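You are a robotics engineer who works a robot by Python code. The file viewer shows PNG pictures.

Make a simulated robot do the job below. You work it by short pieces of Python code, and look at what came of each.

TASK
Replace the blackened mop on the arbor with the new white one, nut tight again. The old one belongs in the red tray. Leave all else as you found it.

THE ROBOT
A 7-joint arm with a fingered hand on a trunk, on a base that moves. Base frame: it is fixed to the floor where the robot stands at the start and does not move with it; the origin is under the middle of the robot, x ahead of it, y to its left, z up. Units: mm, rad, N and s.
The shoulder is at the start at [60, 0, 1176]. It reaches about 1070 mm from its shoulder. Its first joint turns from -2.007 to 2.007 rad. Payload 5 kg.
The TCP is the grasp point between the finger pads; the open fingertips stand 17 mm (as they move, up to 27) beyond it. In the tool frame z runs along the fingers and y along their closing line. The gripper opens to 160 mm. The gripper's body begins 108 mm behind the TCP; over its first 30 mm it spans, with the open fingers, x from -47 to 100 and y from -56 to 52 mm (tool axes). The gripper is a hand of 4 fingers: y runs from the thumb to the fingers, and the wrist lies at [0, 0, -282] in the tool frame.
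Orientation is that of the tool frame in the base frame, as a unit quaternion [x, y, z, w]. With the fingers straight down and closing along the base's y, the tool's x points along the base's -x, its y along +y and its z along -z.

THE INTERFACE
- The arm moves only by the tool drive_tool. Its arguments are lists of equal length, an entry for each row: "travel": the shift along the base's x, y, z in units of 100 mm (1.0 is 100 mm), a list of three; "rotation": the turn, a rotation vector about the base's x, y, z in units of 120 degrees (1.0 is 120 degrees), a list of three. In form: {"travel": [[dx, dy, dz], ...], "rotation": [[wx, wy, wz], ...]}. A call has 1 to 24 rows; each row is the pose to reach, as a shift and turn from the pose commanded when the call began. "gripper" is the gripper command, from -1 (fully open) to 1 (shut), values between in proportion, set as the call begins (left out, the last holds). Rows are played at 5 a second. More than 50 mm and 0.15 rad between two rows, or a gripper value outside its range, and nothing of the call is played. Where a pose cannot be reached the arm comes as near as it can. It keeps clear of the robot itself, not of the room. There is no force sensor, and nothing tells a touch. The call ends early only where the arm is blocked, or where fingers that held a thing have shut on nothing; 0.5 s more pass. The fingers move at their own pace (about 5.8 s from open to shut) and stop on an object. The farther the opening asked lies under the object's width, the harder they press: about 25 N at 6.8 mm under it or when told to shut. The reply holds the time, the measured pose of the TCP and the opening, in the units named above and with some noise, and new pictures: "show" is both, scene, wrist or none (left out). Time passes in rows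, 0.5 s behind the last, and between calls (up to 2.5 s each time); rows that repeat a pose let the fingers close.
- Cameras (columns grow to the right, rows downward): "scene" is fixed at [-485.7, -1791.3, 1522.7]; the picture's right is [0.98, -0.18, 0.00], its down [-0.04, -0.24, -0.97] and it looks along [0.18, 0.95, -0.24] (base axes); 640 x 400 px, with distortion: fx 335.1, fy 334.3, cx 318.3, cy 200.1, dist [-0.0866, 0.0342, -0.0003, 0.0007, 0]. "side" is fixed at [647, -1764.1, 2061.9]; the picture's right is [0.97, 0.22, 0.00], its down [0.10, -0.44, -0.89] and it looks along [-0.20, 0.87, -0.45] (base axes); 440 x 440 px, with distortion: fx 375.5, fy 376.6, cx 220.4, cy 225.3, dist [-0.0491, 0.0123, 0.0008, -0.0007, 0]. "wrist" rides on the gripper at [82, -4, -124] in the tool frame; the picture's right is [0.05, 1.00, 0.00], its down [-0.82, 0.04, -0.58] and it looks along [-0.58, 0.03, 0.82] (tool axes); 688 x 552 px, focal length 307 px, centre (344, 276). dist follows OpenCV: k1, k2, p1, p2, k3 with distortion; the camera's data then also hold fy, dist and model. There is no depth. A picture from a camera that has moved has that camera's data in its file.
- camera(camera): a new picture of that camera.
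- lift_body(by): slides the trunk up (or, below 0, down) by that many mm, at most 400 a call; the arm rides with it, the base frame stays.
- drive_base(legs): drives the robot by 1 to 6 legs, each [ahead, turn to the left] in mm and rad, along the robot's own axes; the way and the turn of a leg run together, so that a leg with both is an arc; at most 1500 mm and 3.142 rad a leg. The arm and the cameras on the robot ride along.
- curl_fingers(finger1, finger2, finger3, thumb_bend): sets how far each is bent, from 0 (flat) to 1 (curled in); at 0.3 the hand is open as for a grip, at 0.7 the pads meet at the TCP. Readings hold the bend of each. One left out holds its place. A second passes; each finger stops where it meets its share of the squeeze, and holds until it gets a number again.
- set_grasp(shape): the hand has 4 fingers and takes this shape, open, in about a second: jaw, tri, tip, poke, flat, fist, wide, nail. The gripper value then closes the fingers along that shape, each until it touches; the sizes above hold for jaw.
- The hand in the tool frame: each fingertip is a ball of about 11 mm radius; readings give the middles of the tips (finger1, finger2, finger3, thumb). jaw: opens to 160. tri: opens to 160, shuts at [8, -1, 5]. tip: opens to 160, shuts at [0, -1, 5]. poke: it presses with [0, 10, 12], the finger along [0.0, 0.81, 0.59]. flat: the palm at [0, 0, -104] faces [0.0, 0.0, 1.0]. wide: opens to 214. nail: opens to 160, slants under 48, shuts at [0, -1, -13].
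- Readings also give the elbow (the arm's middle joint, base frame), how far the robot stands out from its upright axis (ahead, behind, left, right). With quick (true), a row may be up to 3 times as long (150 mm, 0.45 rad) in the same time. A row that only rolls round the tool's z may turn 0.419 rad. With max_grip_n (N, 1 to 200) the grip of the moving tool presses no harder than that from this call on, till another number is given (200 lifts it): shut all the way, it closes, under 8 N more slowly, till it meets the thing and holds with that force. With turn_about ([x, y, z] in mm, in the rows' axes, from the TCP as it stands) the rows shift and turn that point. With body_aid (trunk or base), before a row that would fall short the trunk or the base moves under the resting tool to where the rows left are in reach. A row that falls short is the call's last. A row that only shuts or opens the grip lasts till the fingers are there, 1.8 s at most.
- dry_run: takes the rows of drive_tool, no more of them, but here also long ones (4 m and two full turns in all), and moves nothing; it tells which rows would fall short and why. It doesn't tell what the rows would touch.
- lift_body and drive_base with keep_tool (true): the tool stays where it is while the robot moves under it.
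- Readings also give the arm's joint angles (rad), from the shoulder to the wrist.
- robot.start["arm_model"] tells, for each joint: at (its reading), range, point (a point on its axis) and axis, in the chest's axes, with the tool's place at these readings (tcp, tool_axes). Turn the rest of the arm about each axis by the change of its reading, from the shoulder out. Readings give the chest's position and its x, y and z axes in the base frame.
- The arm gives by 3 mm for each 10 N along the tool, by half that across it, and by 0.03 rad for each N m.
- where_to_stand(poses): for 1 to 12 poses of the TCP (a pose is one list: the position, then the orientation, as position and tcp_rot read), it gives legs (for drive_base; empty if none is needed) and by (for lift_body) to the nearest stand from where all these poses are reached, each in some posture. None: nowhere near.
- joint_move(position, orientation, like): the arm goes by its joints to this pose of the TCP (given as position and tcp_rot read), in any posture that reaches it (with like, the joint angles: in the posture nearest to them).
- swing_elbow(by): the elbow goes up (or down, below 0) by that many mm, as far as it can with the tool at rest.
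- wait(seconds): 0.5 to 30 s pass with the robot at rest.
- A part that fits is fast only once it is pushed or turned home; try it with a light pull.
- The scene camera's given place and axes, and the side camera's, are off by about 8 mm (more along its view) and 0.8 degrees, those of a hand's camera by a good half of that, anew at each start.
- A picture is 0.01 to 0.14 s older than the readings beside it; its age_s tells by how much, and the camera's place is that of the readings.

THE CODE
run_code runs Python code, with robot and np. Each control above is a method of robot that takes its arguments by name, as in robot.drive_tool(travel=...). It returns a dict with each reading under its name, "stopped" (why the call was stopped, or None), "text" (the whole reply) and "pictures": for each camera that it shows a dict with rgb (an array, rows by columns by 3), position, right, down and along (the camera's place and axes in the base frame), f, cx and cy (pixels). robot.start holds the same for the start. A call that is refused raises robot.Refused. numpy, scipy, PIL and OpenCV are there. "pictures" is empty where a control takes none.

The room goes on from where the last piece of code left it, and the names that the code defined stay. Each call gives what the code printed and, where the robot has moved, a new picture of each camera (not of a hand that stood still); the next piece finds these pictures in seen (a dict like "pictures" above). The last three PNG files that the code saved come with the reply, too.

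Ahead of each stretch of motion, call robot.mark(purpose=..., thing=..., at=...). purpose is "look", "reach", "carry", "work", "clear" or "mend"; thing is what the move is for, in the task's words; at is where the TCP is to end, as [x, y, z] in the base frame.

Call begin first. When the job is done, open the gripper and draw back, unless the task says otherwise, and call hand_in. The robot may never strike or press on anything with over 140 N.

Request:
begin()

```text
The code runs in /workdir/runs/start0.
time_s: 0.0
position: [470.3, -274.2, 1168.0]
tcp_rot: [-0.001, 1.0, 0.0, 0.001]
opening: 159.9
shape: jaw
bend: [0.3, 0.3, 0.3, 0.3]
fingertips: [[30.6, 90.0, 6.7], [0.0, 90.0, 7.6], [-29.8, 90.0, 6.7], [-0.5, -93.2, 3.7]]
joint angles: [0.784, 0.192, 0.22, 1.733, -0.461, 1.445, -2.538]
elbow: [145.5, -74.1, 1545.6]
trunk travel left (down, up): [-785.0, 205.0]
robot x, y, heading: [2.4, -0.8, -0.001]
stands out: [537.0, 302.0, 345.0, 383.0]
chest position: [-0.1, 0.4, 1176.0]
chest axes: [[1.0, 0.0, 0.0], [0.0, 1.0, 0.0], [0.0, 0.0, 1.0]]
at 0 s; pictures: scene, wrist, side
```

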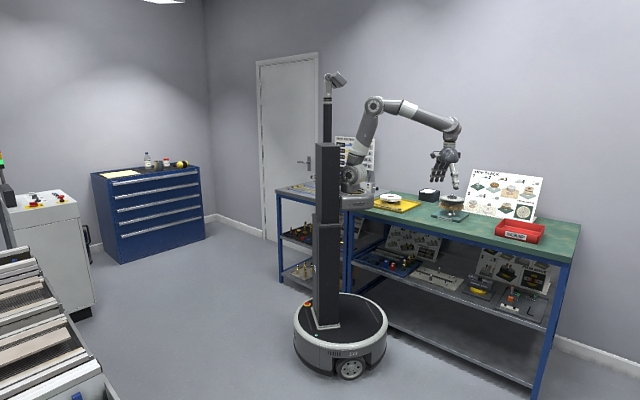

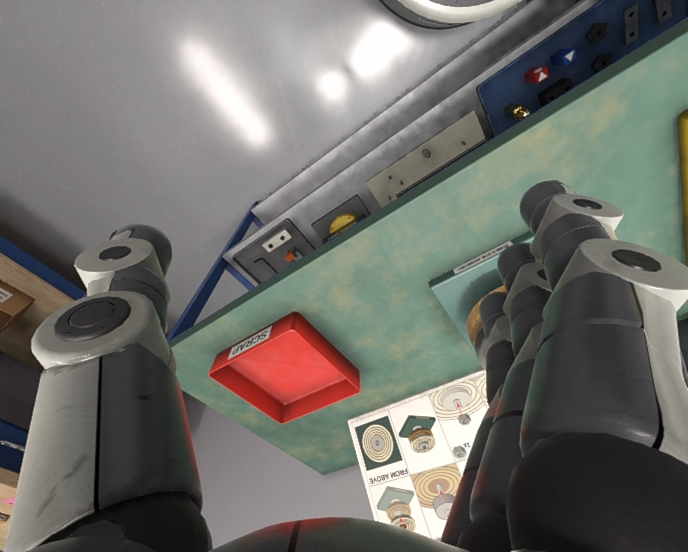

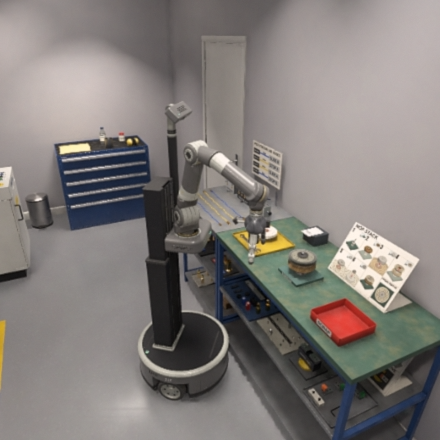

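```python
from PIL import Image
import cv2
print(robot.start.keys())
print(robot.start['arm_model'])
P=robot.start['pictures']
for k,v in P.items():
    print(k,{a:(b if a!='rgb' else b.shape) for a,b in v.items()})
def crop(p,box,s,name):
    im=Image.fromarray(p['rgb']).crop(box)
    im=im.resize((int(im.width*s),int(im.height*s)),Image.LANCZOS); im.save(name)
crop(P['scene'],(360,150,580,270),5,'a.png')
crop(P['side'],(220,200,440,360),5,'b.png')
crop(P['wrist'],(320,220,560,552),3,'c.png')
```

```text
dict_keys(['stopped', 'text', 'time_s', 'position', 'tcp_rot', 'opening', 'shape', 'bend', 'fingertips', 'joint angles', 'elbow', 'trunk travel left (down, up)', 'robot x, y, heading', 'stands out', 'chest position', 'chest axes', 'pictures', 'arm_model'])
{'at': [0.78295, 0.19268, 0.22044, 1.73364, -0.46007, 1.44583, -2.53736], 'range': [[-1.95477, 1.95477], [-0.31416, 2.70526], [-2.56563, 2.56563], [0.03491, 2.56563], [-2.86234, 2.86234], [-2.86234, 2.86234], [-3.00197, 3.00197]], 'point': [[60.0, 0.0, -99.9], [60.0, 0.0, 0.1], [75.7, -15.7, 114.0], [145.4, -72.8, 372.4], [256.7, -143.3, 366.3], [470.6, -274.7, 274.4], [470.6, -274.7, 204.4]], 'axis': [[0.0, 0.0, -1.0], [0.7054, 0.7088, 0.0], [0.1357, -0.1351, 0.9815], [0.5361, 0.8431, 0.0419], [0.8001, -0.4917, -0.3436], [0.7127, 0.4919, -0.5001], [0.0001, 0.0, -1.0]], 'slides': [False, False, False, False, False, False, False], 'tcp': [470.6, -274.7, -7.3], 'tool_axes': [[-1.0, 0.0, -0.0001], [0.0, 1.0, 0.0], [0.0001, 0.0, -1.0]]}
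scene {'position': array([ -485.7, -1791.3,  1522.7]), 'right': array([ 0.983 , -0.1837,  0.    ]), 'down': array([-0.044 , -0.2354, -0.9709]), 'along': array([ 0.1784,  0.9544, -0.2395]), 'f': 335.1, 'cx': 318.3, 'cy': 200.1, 'fy': 334.3, 'dist': array([-0.0866,  0.0342, -0.0003,  0.0007,  0.    ]), 'model': 'radial', 'age_s': 0.04, 'rgb': (400, 640, 3)}
wrist {'position': array([ 389. , -278.7, 1292.4]), 'right': array([-0.0508,  0.9987,  0.0021]), 'down': array([0.8149, 0.0402, 0.5782]), 'along': array([ 0.5773,  0.0311, -0.8159]), 'f': 306.6, 'cx': 344.0, 'cy': 276.0, 'age_s': 0.024, 'rgb': (552, 688, 3)}
side {'position': array([  647. , -1764.1,  2061.9]), 'right': array([0.9746, 0.224 , 0.    ]), 'down': array([ 0.1006, -0.4378, -0.8934]), 'along': array([-0.2001,  0.8707, -0.4492]), 'f': 375.5, 'cx': 220.4, 'cy': 225.3, 'fy': 376.6, 'dist': array([-0.0491,  0.0123,  0.0008, -0.0007,  0.    ]), 'model': 'radial', 'age_s': 0.031, 'rgb': (440, 440, 3)}
at 0 s; pictures: a.png, b.png, c.png
```

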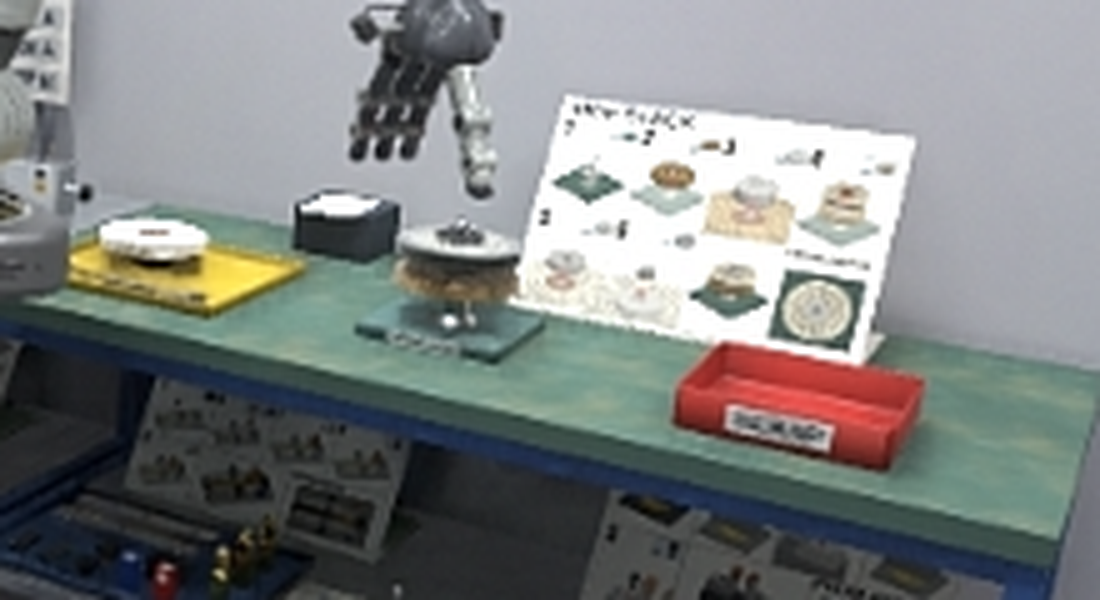

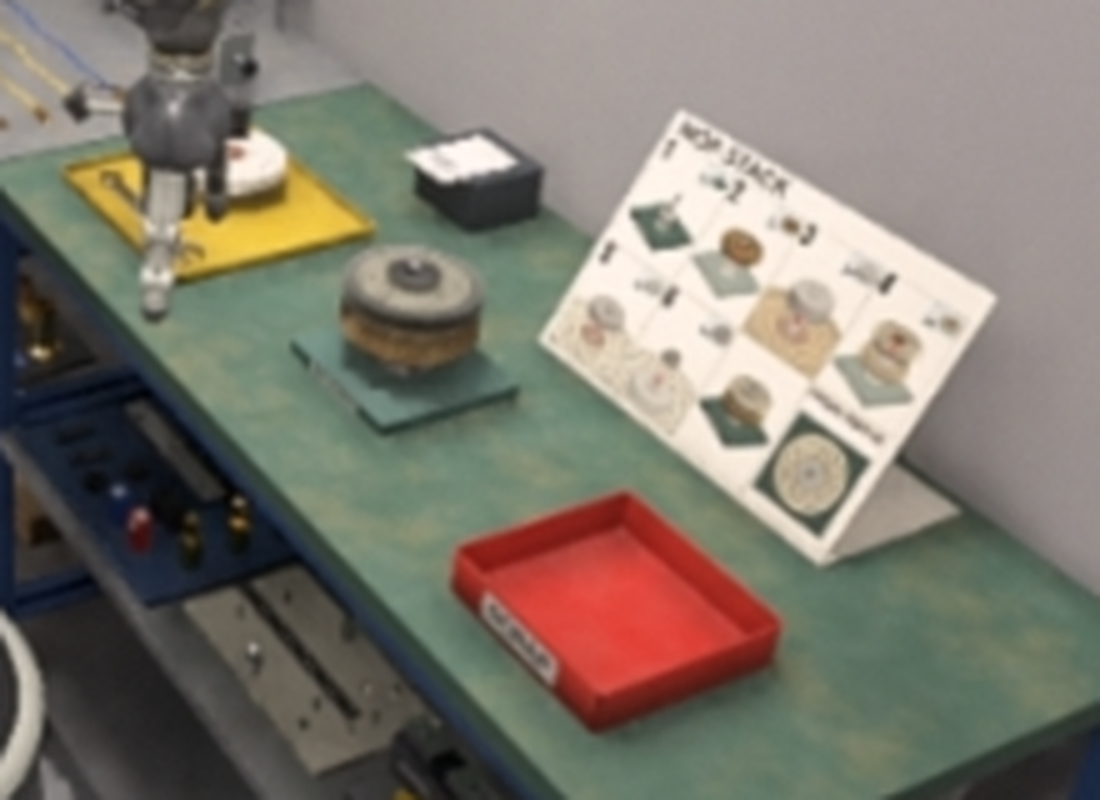

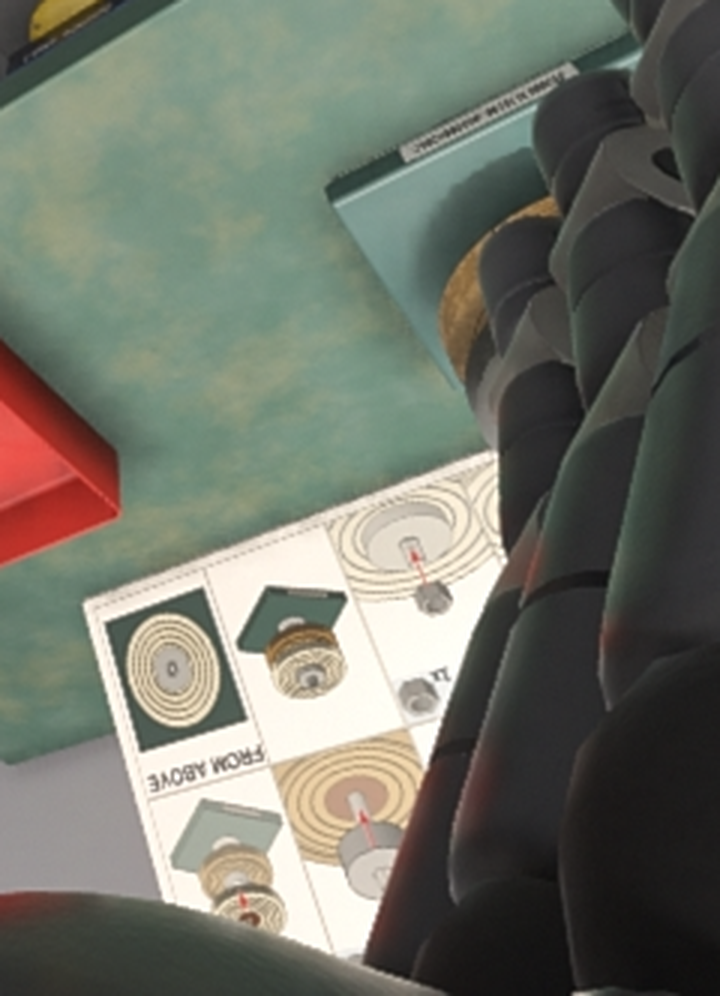

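```python
from scipy.spatial.transform import Rotation as Rot
np.set_printoptions(precision=3,suppress=True,linewidth=150)
def KD(p):
    K=np.array([[p['f'],0,p['cx']],[0,p.get('fy',p['f']),p['cy']],[0,0,1.]])
    D=np.array(p.get('dist',np.zeros(5)),float)
    return K,D
def axes(p): return np.array([p['right'],p['down'],p['along']],float)
def ray(p,u,v):
    K,D=KD(p)
    x=cv2.undistortPoints(np.array([[[u,v]]],float),K,D)[0,0]
    d=axes(p).T@np.array([x[0],x[1],1.])
    return np.array(p['position'],float),d/np.linalg.norm(d)
def proj(p,X):
    K,D=KD(p)
    X=np.atleast_2d(np.array(X,float))
    c=(X-p['position'])@axes(p).T
    return cv2.projectPoints(c,np.zeros(3),np.zeros(3),K,D)[0][:,0,:]
def tri(*rs):
    A=np.zeros((3,3));b=np.zeros(3)
    for o,d in rs:
        M=np.eye(3)-np.outer(d,d);A+=M;b+=M@o
    X=np.linalg.solve(A,b)
    return X,[round(float(np.linalg.norm(np.cross(X-o,d))),1) for o,d in rs]
def onz(p,u,v,z):
    o,d=ray(p,u,v);return o+d*(z-o[2])/d[2]
S,D_,W=P['scene'],P['side'],P['wrist']
sa=lambda x,y:ray(S,360+x/5-.5,150+y/5-.5)
sb=lambda x,y:ray(D_,220+x/5-.5,200+y/5-.5)
sc=lambda x,y:ray(W,320+x/3-.5,220+y/3-.5)
print('nut',tri(sa(462,225),sb(413,265)))
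print('base corner',tri(sa(497,352),sb(383,422),sc(332,205)))
print('red near corner',tri(sa(893,432),sb(597,703),ray(W,209,374)))
print('red corner left',tri(sa(677,391),sb(455,550),ray(W,296,312)))
print('red corner far',tri(sa(722,342),sb(628,492),ray(W,360,389)))
print('red corner far r',tri(sa(924,380),sb(780,625),ray(W,282,423)))
print('white',tri(sa(153,232),sb(235,152)))
print('yellow corner',tri(sa(306,265),sb(375,230)))
print('yellow corner',tri(sa(212,308),sb(172,280)))
print('sign bl',tri(sa(862,365),sb(822,565),sc(84,602)))
print('table corner',tri(ray(S,572,258),ray(W,169,345)))
print('table corner far',tri(sa(150,205),sb(365,85)))
```

```text
nut (array([ 680.753,  -14.526, 1062.864]), [12.8, 12.8])
base corner (array([ 662.91 , -135.058,  938.546]), [11.9, 10.7, 7.2])
red near corner (array([ 865.859, -501.273,  948.266]), [16.1, 13.8, 6.6])
red corner left (array([ 735.421, -337.79 ,  944.9  ]), [18.6, 11.5, 22.4])
red corner far (array([ 898.373, -220.837,  955.764]), [17.4, 12.0, 11.8])
red corner far r (array([1024.351, -378.385,  952.355]), [16.5, 11.0, 9.0])
white (array([450.213, 387.932, 968.823]), [15.6, 15.6])
yellow corner (array([635.999, 280.592, 938.102]), [15.9, 15.9])
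yellow corner (array([413.086, 103.163, 939.066]), [13.1, 13.1])
sign bl (array([1084.05 , -235.578,  915.384]), [22.0, 13.2, 14.7])
table corner (array([ 919.43 , -630.402,  872.398]), [32.4, 32.4])
table corner far (array([597.189, 743.039, 921.577]), [21.8, 21.8])
at 0 s; pictures: none, as the robot has not moved
```

```python
R0=np.diag([-1.,1,-1])
def Rz(a): return Rot.from_rotvec([0,0,np.radians(a)]).as_matrix()
def Rv(v): return Rot.from_rotvec(v).as_matrix()
def RY(yaw): return Rz(yaw)@R0
cmd={'p':np.array([470.5,-274.4,1168.3]),'R':R0.copy()}
last={}
LOG=[]
def brief(r):
    R=Rot.from_quat(r['tcp_rot']).as_matrix()
    print('t',r['time_s'],'stopped',r['stopped'],'pos',r['position'],'cmd',cmd['p'].round(1),'drot(deg)',np.degrees(Rot.from_matrix(R@cmd['R'].T).as_rotvec()).round(2),'open',r['opening'],'\n  q',r['joint angles'],'bend',r['bend'],'tips',r['fingertips'])
def rows_of(poses):
    tr=[((np.array(p)-cmd['p'])/100).tolist() for p,R in poses]
    ro=[];prev=np.zeros(3)
    for p,R in poses:
        v=Rot.from_matrix(R@cmd['R'].T).as_rotvec()
        n=np.linalg.norm(v)
        if n>1e-6:
            alt=v*(n-2*np.pi)/n
            if np.linalg.norm(alt-prev)<np.linalg.norm(v-prev): v=alt
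        prev=v;ro.append((v/np.radians(120)).tolist())
    return tr,ro
def play(poses,quiet=False,**kw):
    global last
    tr,ro=rows_of(poses)
    r=robot.drive_tool(travel=tr,rotation=ro,**kw)
    cmd['p']=np.array(poses[-1][0],float);cmd['R']=poses[-1][1].copy()
    last=r;LOG.append(r)
    if not quiet or r['stopped']: brief(r)
    if r['stopped']: print(r['text'])
    return r
def line(p1,R1=None,p0=None,Ra=None,step=40,astep=0.12,n=None,ease=True):
    p0=cmd['p'] if p0 is None else np.array(p0,float);Ra=cmd['R'] if Ra is None else Ra
    R1=Ra if R1 is None else R1;p1=np.array(p1,float)
    w=Rot.from_matrix(R1@Ra.T).as_rotvec()
    if n is None: n=max(1,int(np.ceil(max(np.linalg.norm(p1-p0)/step,np.linalg.norm(w)/astep)*(1.25 if ease else 1))))
    out=[]
    for i in range(1,n+1):
        s=i/n
        if ease: s=0.5*s+0.5*(3*s*s-2*s**3)
        out.append((p0+(p1-p0)*s,Rv(w*s)@Ra))
    return out
def dry(poses):
    tr,ro=rows_of(poses);r=robot.dry_run(travel=tr,rotation=ro);print(r['text']);return r
VIEWS={}
def snap(name,cam='wrist'):
    r=robot.camera(camera=cam);p=dict(r['pictures'][cam]);p['tcp']=np.array(r.get('position',last.get('position')));p['q']=np.array(r.get('tcp_rot',last.get('tcp_rot')))
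    p['cmdp']=cmd['p'].copy();p['cmdR']=cmd['R'].copy();VIEWS[name]=p;return p
snap('w0')
robot.mark(purpose='look',thing='nut on the arbor',at=[610,-70,1170])
r=play(line([610,-70,1170],RY(35)))
p=snap('w1')
Image.fromarray(p['rgb'][::-1,::-1]).resize((1376,1104),Image.LANCZOS).save('a.png')
```

```text
t 2.1 stopped None pos [609.4, -71.4, 1170.1] cmd [ 610.  -70. 1170.] drot(deg) [-0.11 -0.03  0.17] open 159.9 
  q [0.456, 0.365, 0.429, 1.524, -0.606, 1.531, -2.639] bend [0.3, 0.3, 0.3, 0.3] tips [[29.6, 90.2, 5.4], [0.6, 89.9, 5.8], [-30.3, 90.2, 6.3], [-0.5, -93.2, 3.7]]
at 2 s; pictures: scene, wrist, side, a.png
```

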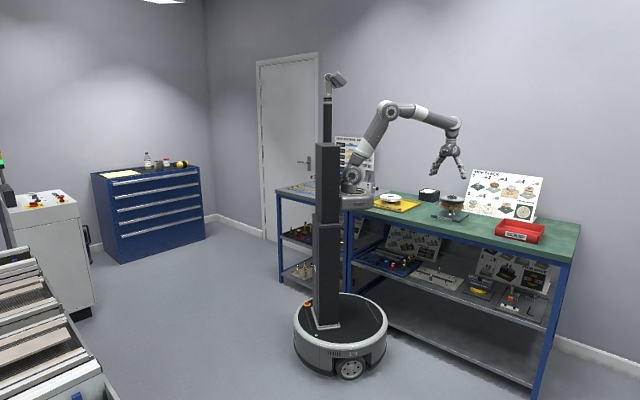

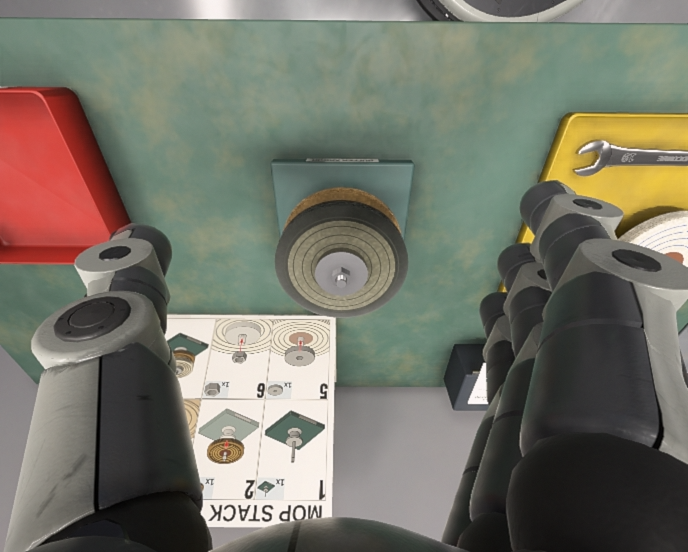

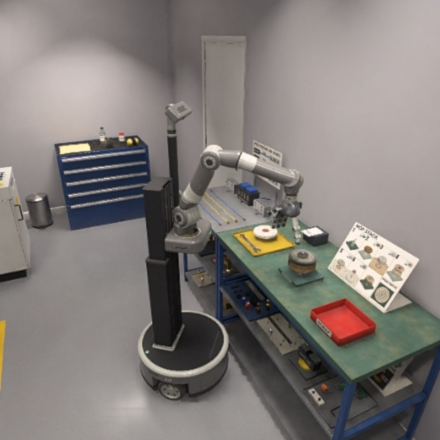

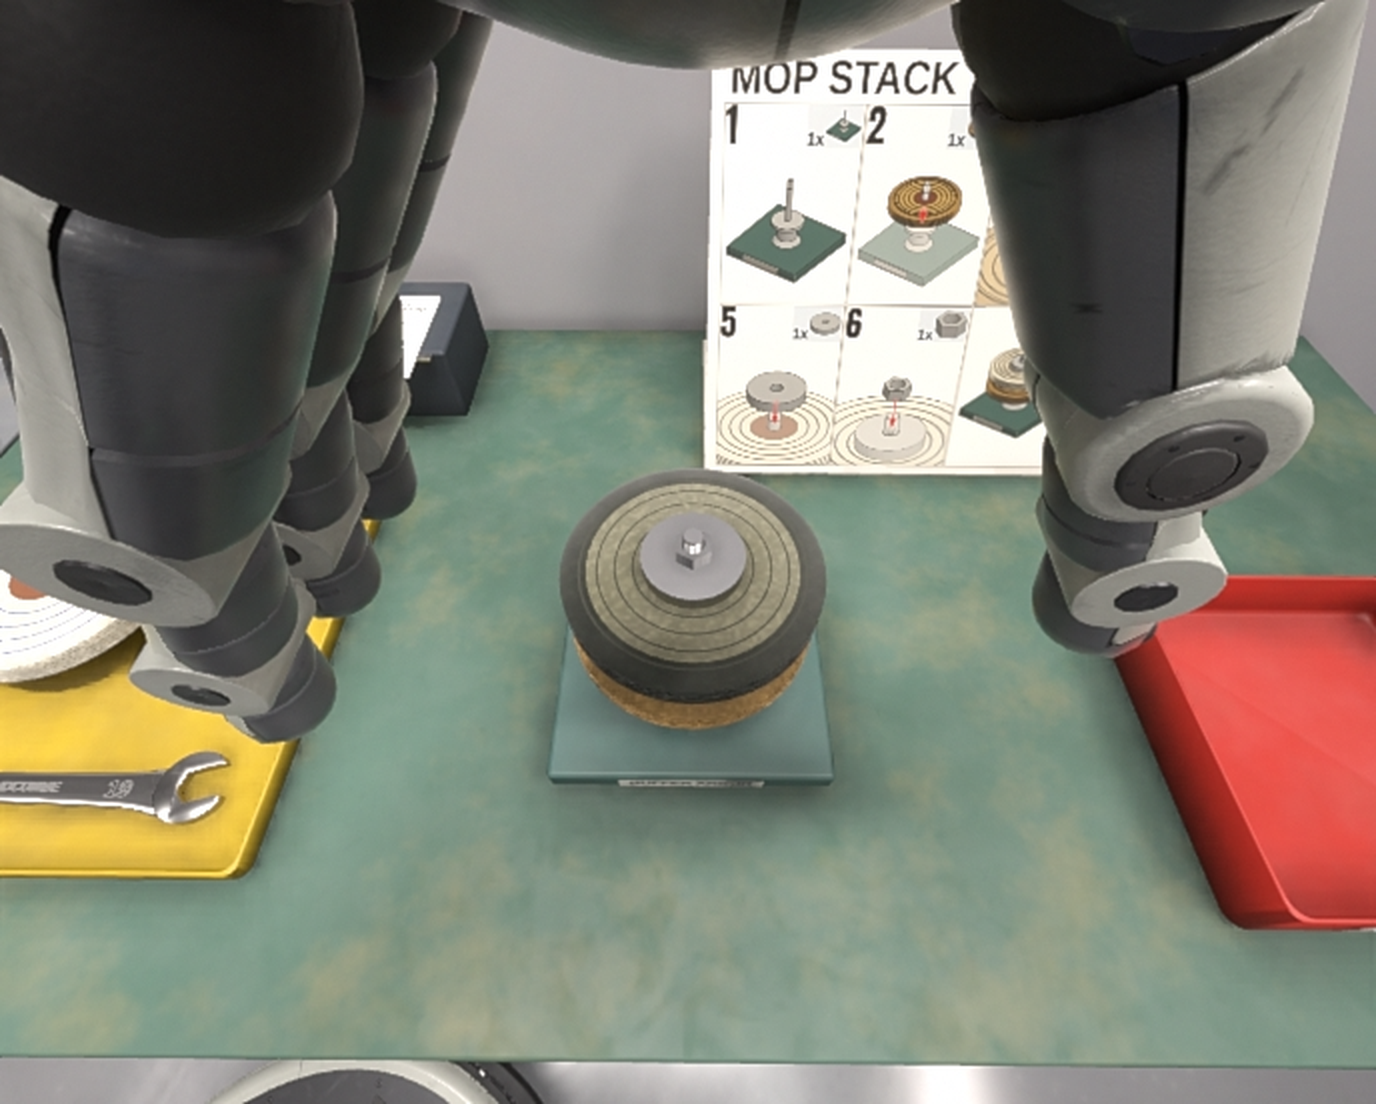

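```python
def snapn(name,cam='wrist',n=4):
    rs=[robot.camera(camera=cam) for i in range(n)]
    ps=[r['pictures'][cam] for r in rs]
    p=dict(ps[0]);p['rgb']=np.mean([q['rgb'] for q in ps],0).round().astype(np.uint8)
    for k in ('position','right','down','along'): p[k]=np.mean([q[k] for q in ps],0)
    p['cmdp']=cmd['p'].copy();p['cmdR']=cmd['R'].copy()
    if 'position' in rs[0]:
        p['tcp']=np.mean([r['position'] for r in rs],0);p['R']=Rot.from_quat([r['tcp_rot'] for r in rs]).mean().as_matrix()
    p['rs']=[{k:v for k,v in r.items() if k!='pictures'} for r in rs]
    p['pos_all']=np.array([q['position'] for q in ps])
    VIEWS[name]=p;return p
p=snapn('w1');print(p['rs'][-1]['text']);print(p['pos_all'])
def cropc(p,box,s,name,grid=0):
    im=Image.fromarray(p['rgb']).crop(box)
    im=im.resize((int(im.width*s),int(im.height*s)),Image.BICUBIC); im.save(name);return im
cropc(p,(300,235,385,305),12,'a.png')
sd=snapn('side1','side');sn=snapn('scene1','scene')
crop(sd,(225,210,335,295),10,'b.png')
crop(sn,(365,180,475,230),10,'c.png')
```

```text
taken
[[ 546.8 -121.  1294.4]
 [ 546.8 -121.  1294.4]
 [ 546.8 -121.  1294.4]
 [ 546.8 -121.  1294.4]]
at 2 s; pictures: a.png, b.png, c.png
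```

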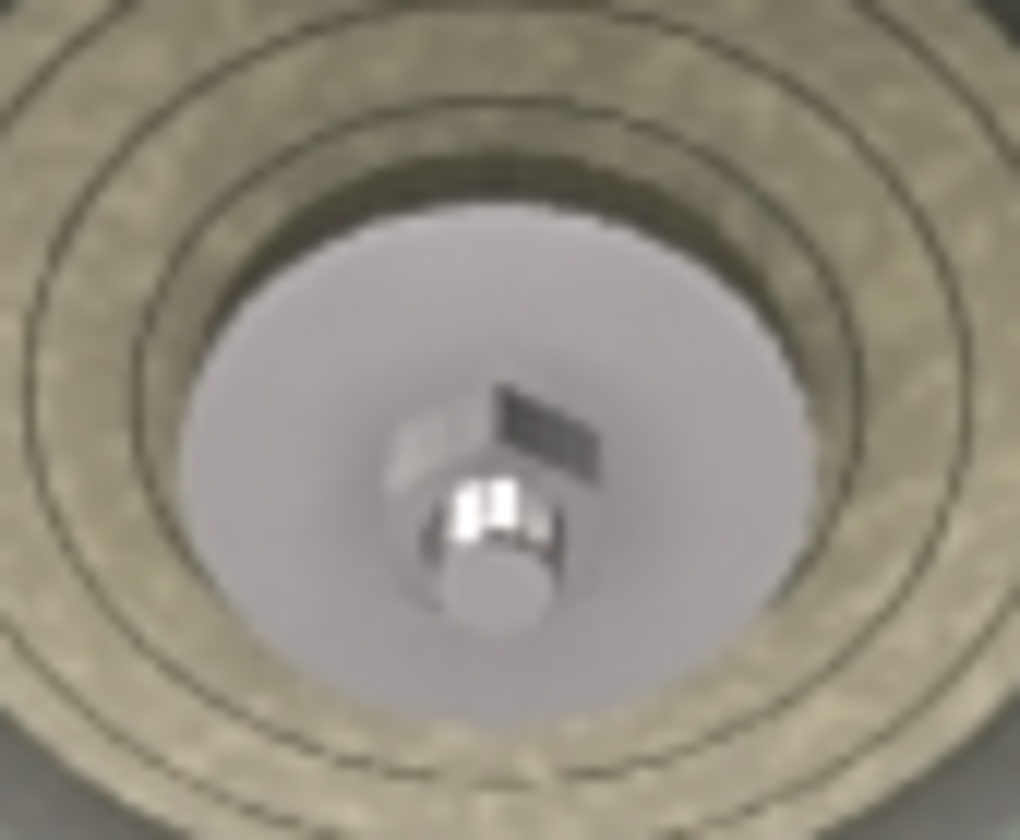

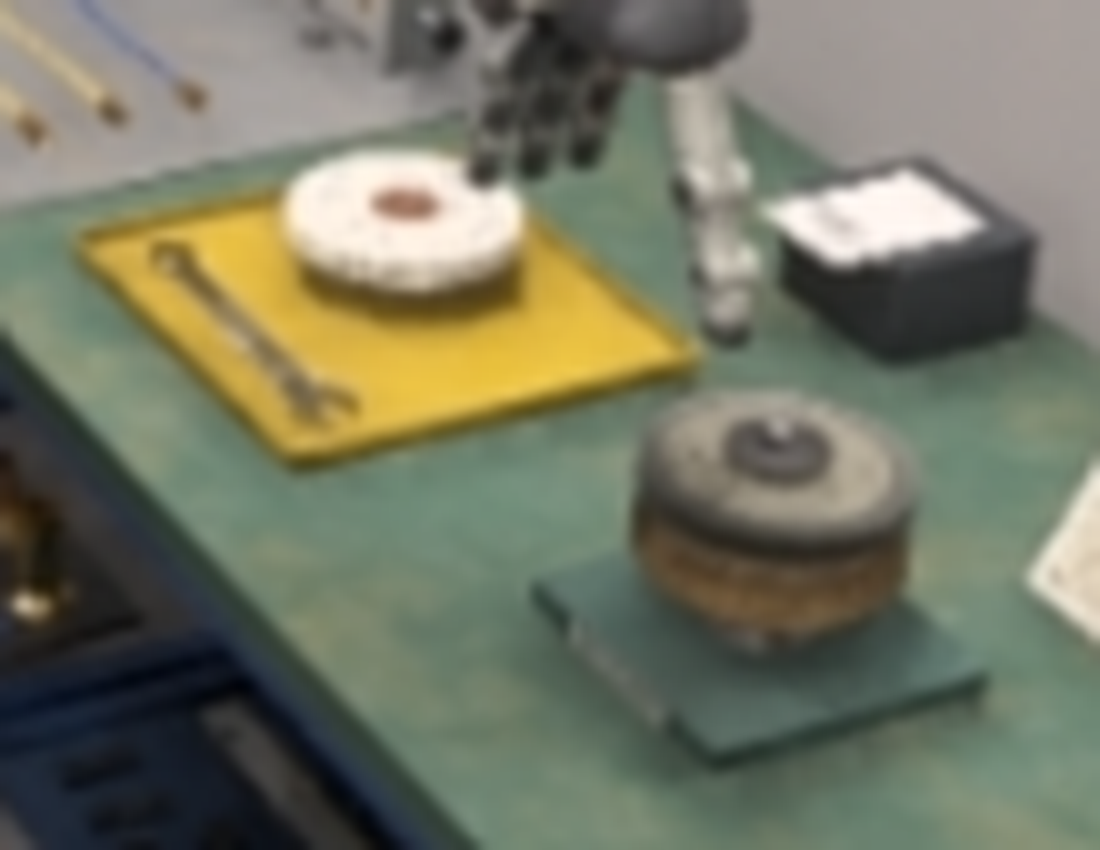

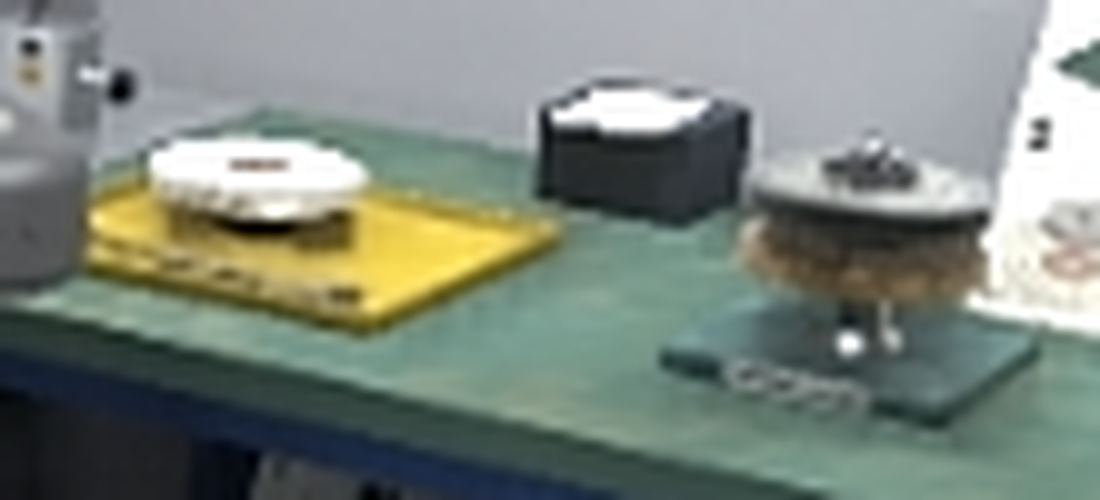

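```python
W1=VIEWS['w1']
print('base corner',tri(ray(W,430,288),ray(W1,272,163)))
print('red corner',tri(ray(W,296,312),ray(W1,43,92)))
print('sign nut',tri(sc(433,598),ray(W1,239,357)))
print('sign nut icon',tri(sc(418,695),ray(W1,212,390)))
for z in (925,935,945):
    print(z,'jaw',onz(W1,590,158,z),'handle',onz(W1,685,158,z),'tray corner',onz(W1,567,113,z),'edge',onz(W1,10,19,z),onz(W1,680,24,z))
sd=VIEWS['side1']
f=lambda x,y,z:onz(sd,225+x/10-.5,210+y/10-.5,z)
print(f(325,400,935),f(170,257,935),f(295,463,935),f(715,752,938),f(405,203,970))
for z in (1040,1050,1060,1070):
    print(z,onz(W1,300+497/12-.5,235+590/12-.5,z),onz(W1,300+497/12-.5,235+465/12-.5,z),np.linalg.norm(onz(W1,300+180/12,235+465/12,z)-onz(W1,300+818/12,235+465/12,z)),np.linalg.norm(onz(W1,275,262,z-15)-onz(W1,408,262,z-15)))
cropc(W1,(560,110,688,200),9,'a.png')
```

```text
base corner (array([ 682.978, -125.834,  902.638]), [1.6, 1.6])
red corner (array([ 756.416, -348.589,  907.495]), [14.3, 14.3])
sign nut (array([965.098,  -9.947, 958.863]), [2.2, 2.2])
sign nut icon (array([1008.36 ,  -21.521, 1001.423]), [2.5, 2.5])
925 jaw [444.238 160.825 925.   ] handle [376.352 247.539 925.   ] tray corner [436.108  95.893 925.   ] edge [ 713.229 -383.846  925.   ] [331.998 108.975 925.   ]
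935 jaw [447.014 153.196 935.   ] handle [380.966 237.562 935.   ] tray corner [439.104  90.022 935.   ] edge [ 708.724 -376.73   935.   ] [337.813 102.749 935.   ]
945 jaw [449.791 145.567 945.   ] handle [385.581 227.586 945.   ] tray corner [442.101  84.15  945.   ] edge [ 704.218 -369.615  945.   ] [343.628  96.524 945.   ]
[427.773 158.56  935.   ] [306.858 314.246 935.   ] [420.866  83.729 935.   ] [ 671.186 -152.625  938.   ] [449.853 354.053 970.   ]
1040 [ 697.601   -7.048 1040.   ] [ 687.251  -15.054 1040.   ] 53.6906651648008 138.50819578498425
1050 [ 691.673  -11.527 1050.   ] [ 681.73   -19.218 1050.   ] 51.58018304354288 133.36683736683347
1060 [ 685.745  -16.006 1060.   ] [ 676.209  -23.383 1060.   ] 49.46970092228498 128.2254789486825
1070 [ 679.817  -20.485 1070.   ] [ 670.688  -27.547 1070.   ] 47.359218801027154 123.08412053053169
at 2 s; pictures: a.png
```

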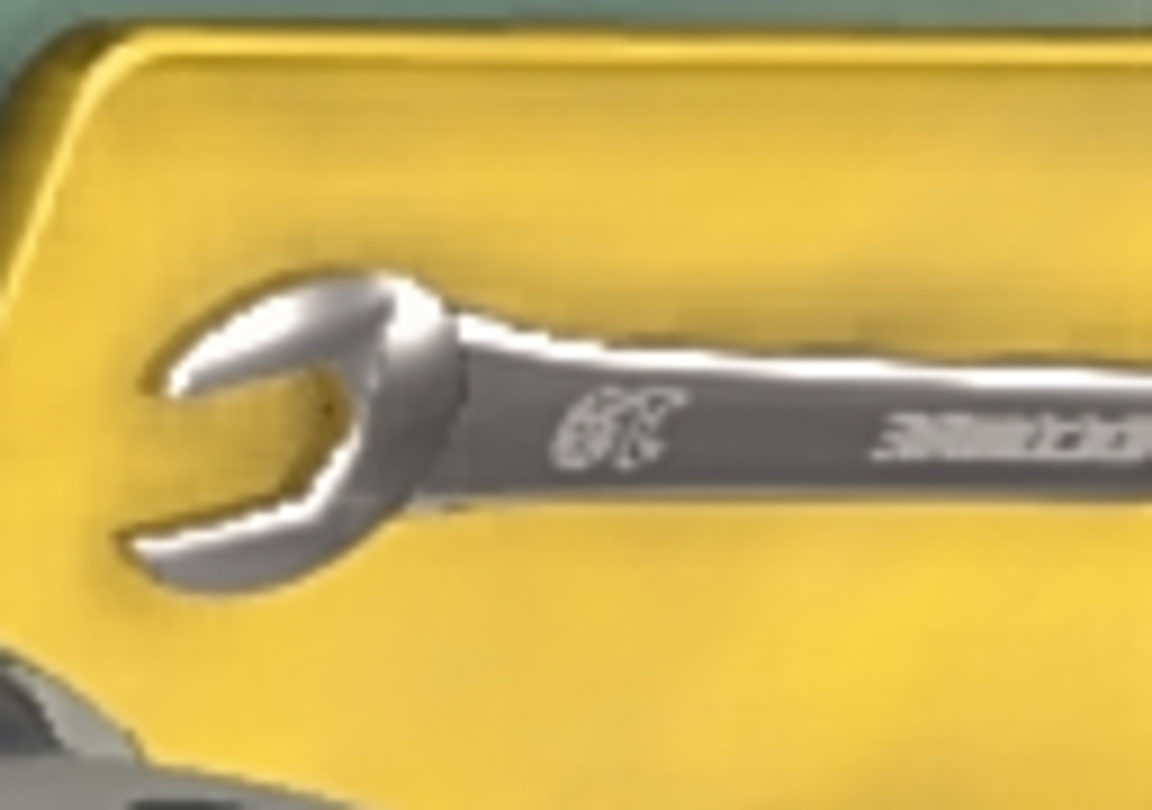

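```python
cmd['yaw']=35.
def gv(o): return float(np.clip(1-o/80,-1,1))
def yline(p1,yaw1,p0=None,yaw0=None,step=40,astep=8.0,n=None,ease=True):
    p0=cmd['p'] if p0 is None else np.array(p0,float);yaw0=cmd['yaw'] if yaw0 is None else yaw0;p1=np.array(p1,float)
    if n is None: n=max(1,int(np.ceil(max(np.linalg.norm(p1-p0)/step,abs(yaw1-yaw0)/astep)*(1.25 if ease else 1))))
    out=[]
    for i in range(1,n+1):
        s=i/n
        if ease: s=0.5*s+0.5*(3*s*s-2*s**3)
        out.append((p0+(p1-p0)*s,RY(yaw0+(yaw1-yaw0)*s)))
    return out
def go(p1=None,yaw1=None,step=40,astep=8.0,n=None,ease=True,**kw):
    p1=cmd['p'] if p1 is None else p1;yaw1=cmd['yaw'] if yaw1 is None else yaw1
    r=play(yline(p1,yaw1,step=step,astep=astep,n=n,ease=ease),**kw);cmd['yaw']=yaw1;return r
dry(yline([695,-8,1060],-263,n=20,ease=False))
def snapn(name,cam='wrist',n=3):
    ps=[robot.camera(camera=cam)['pictures'][cam] for i in range(n)]
    p=dict(ps[0]);p['rgb']=np.mean([q['rgb'] for q in ps],0).round().astype(np.uint8)
    p['cmdp']=cmd['p'].copy();p['cmdR']=cmd['R'].copy();p['r']={k:v for k,v in last.items() if k!='pictures'}
    VIEWS[name]=p;return p
snapn('w1')
robot.mark(purpose='reach',thing='nut',at=[697,-8,1040])
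last=robot.set_grasp(shape='tip');brief(last)
go([675,-25,1145],-60,gripper=gv(110))
p=snapn('w2')
```

```text
every row is in reach
fingertips at the last pose, as now bent (base frame): [[609.0, -49.0, 1054.0], [606.0, -19.0, 1054.0], [602.0, 10.0, 1054.0], [786.0, 3.0, 1056.0]]
t 3.0 stopped None pos [609.6, -71.8, 1170.3] cmd [ 610.  -70. 1170.] drot(deg) [0.   0.   0.02] open 159.9 
  q [0.457, 0.365, 0.428, 1.524, -0.604, 1.531, -2.639] bend [0.06, 0.3, 0.06, 0.25] tips [[30.2, 117.8, -9.0], [0.6, 89.9, 5.8], [-30.5, 118.2, -8.8], [-0.2, -93.4, 3.4]]
t 6.5 stopped None pos [675.9, -25.2, 1144.8] cmd [ 675.  -25. 1145.] drot(deg) [ 0.1  -0.06 -0.26] open 108.9 
  q [0.141, 0.524, 0.152, 1.318, -0.536, 1.555, -0.967] bend [0.02, 0.43, 0.02, 0.43] tips [[30.7, 124.1, -13.7], [0.3, 65.7, 6.0], [-29.6, 124.2, -15.4], [0.3, -67.0, 3.8]]
at 6 s; pictures: scene, wrist, side
```

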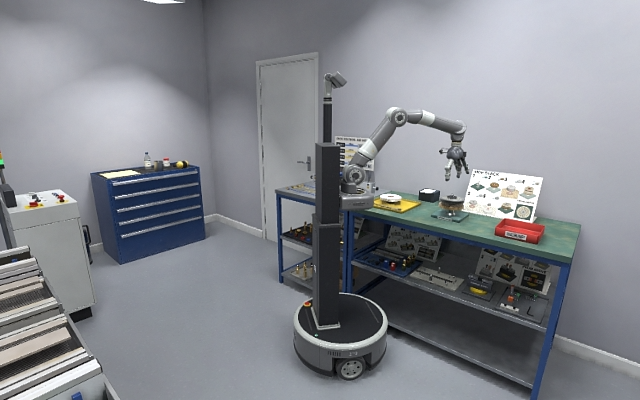

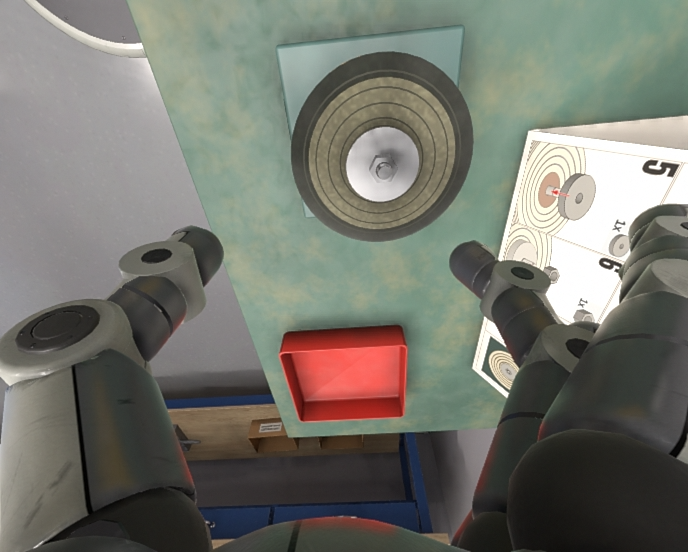

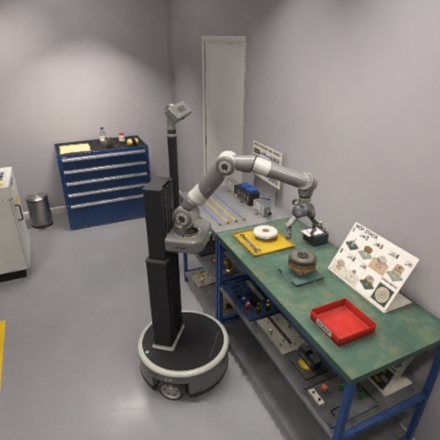

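```python
W2=VIEWS['w2'];W1=VIEWS['w1']
cropc(W2,(340,120,430,210),11,'a.png')
print(tri(ray(W1,300+497/12-.5,235+590/12-.5),ray(W2,385.3,171.5)))
print(tri(ray(W1,300+497/12-.5,235+465/12-.5),ray(W2,382.5,165)))
go([700,-8,1115],-160,gripper=gv(80))
p=snapn('w3')
```

```text
(array([ 701.658,   -0.41 , 1027.383]), [3.3, 3.3])
(array([ 701.629,   -0.742, 1008.088]), [3.2, 3.2])
t 10.1 stopped None pos [699.3, -8.8, 1115.8] cmd [ 700.   -8. 1115.] drot(deg) [-0.07 -0.25 -0.08] open 80.2 
  q [-0.103, 0.609, -0.185, 1.258, -0.337, 1.525, 0.696] bend [0.02, 0.5, 0.02, 0.5] tips [[30.1, 124.5, -15.2], [0.7, 50.9, 5.7], [-29.4, 125.6, -15.2], [0.3, -52.9, 3.9]]
at 10 s; pictures: scene, wrist, side, a.png
```

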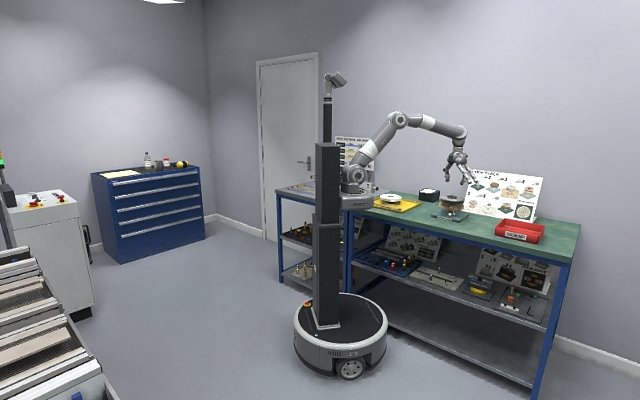

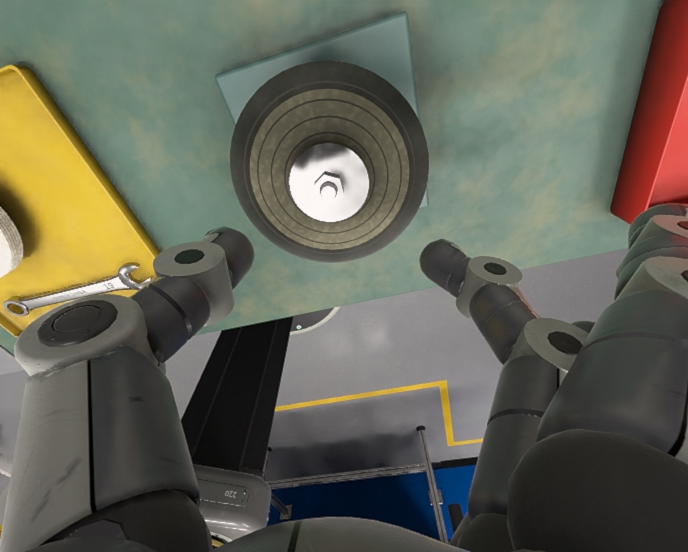

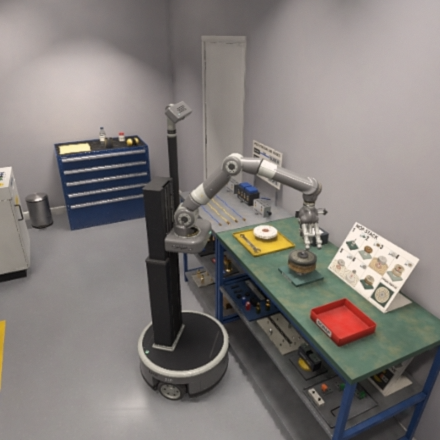

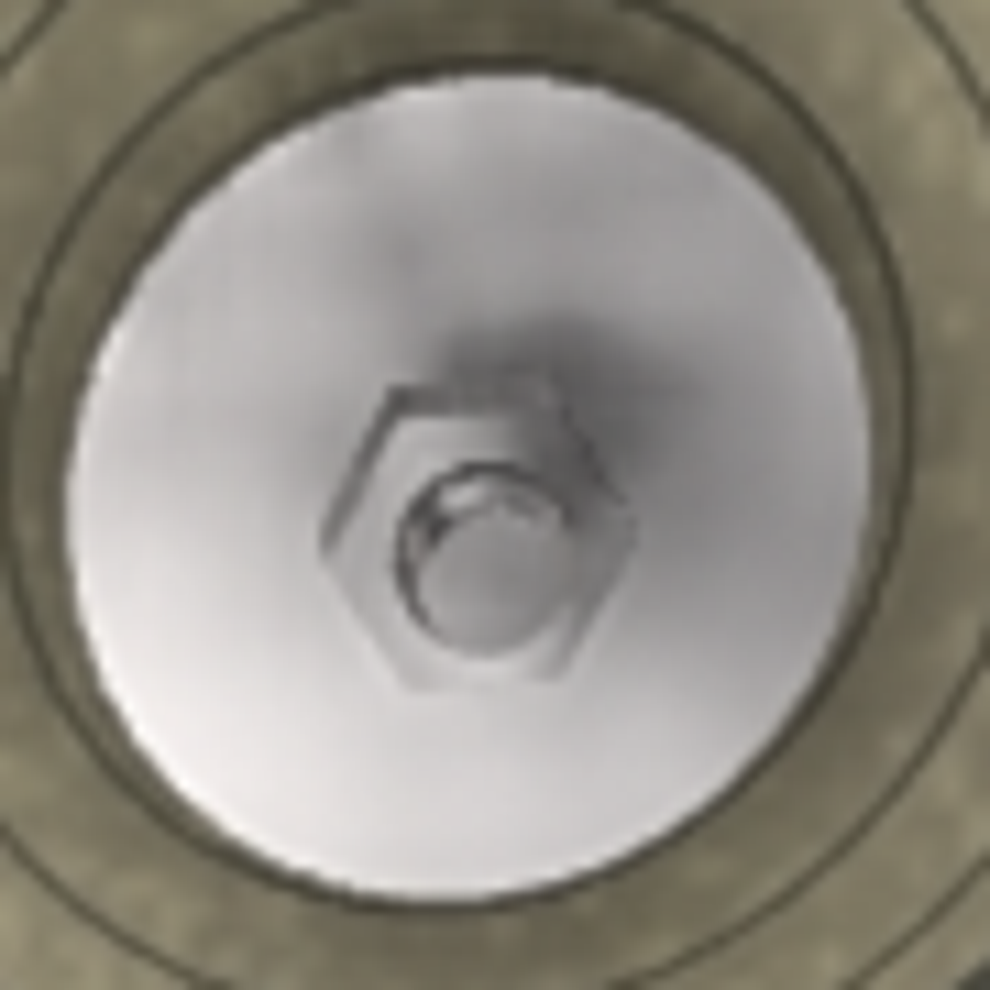

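```python
W3=VIEWS['w3']
print(tri(ray(W1,300+497/12-.5,235+465/12-.5),ray(W2,340+468/11-.5,120+487/11-.5),ray(W3,329,182)))
go([702,-3,1065],-263,gripper=gv(50))
p=snapn('w4')
cropc(p,(270,130,410,270),7,'a.png')
cropc(W3,(280,135,380,235),10,'b.png')
```

```text
(array([ 701.262,    1.354, 1007.079]), [4.9, 3.2, 3.3])
t 14.0 stopped None pos [701.6, -4.0, 1065.7] cmd [ 702.   -3. 1065.] drot(deg) [ 0.17 -0.15 -0.03] open 49.3 
  q [-0.337, 0.703, -0.553, 1.326, -0.037, 1.436, 2.368] bend [0.02, 0.58, 0.02, 0.58] tips [[29.7, 122.6, -13.6], [0.2, 35.9, 5.8], [-30.6, 123.5, -13.8], [0.3, -37.0, 3.7]]
at 14 s; pictures: scene, wrist, side, a.png, b.png
```

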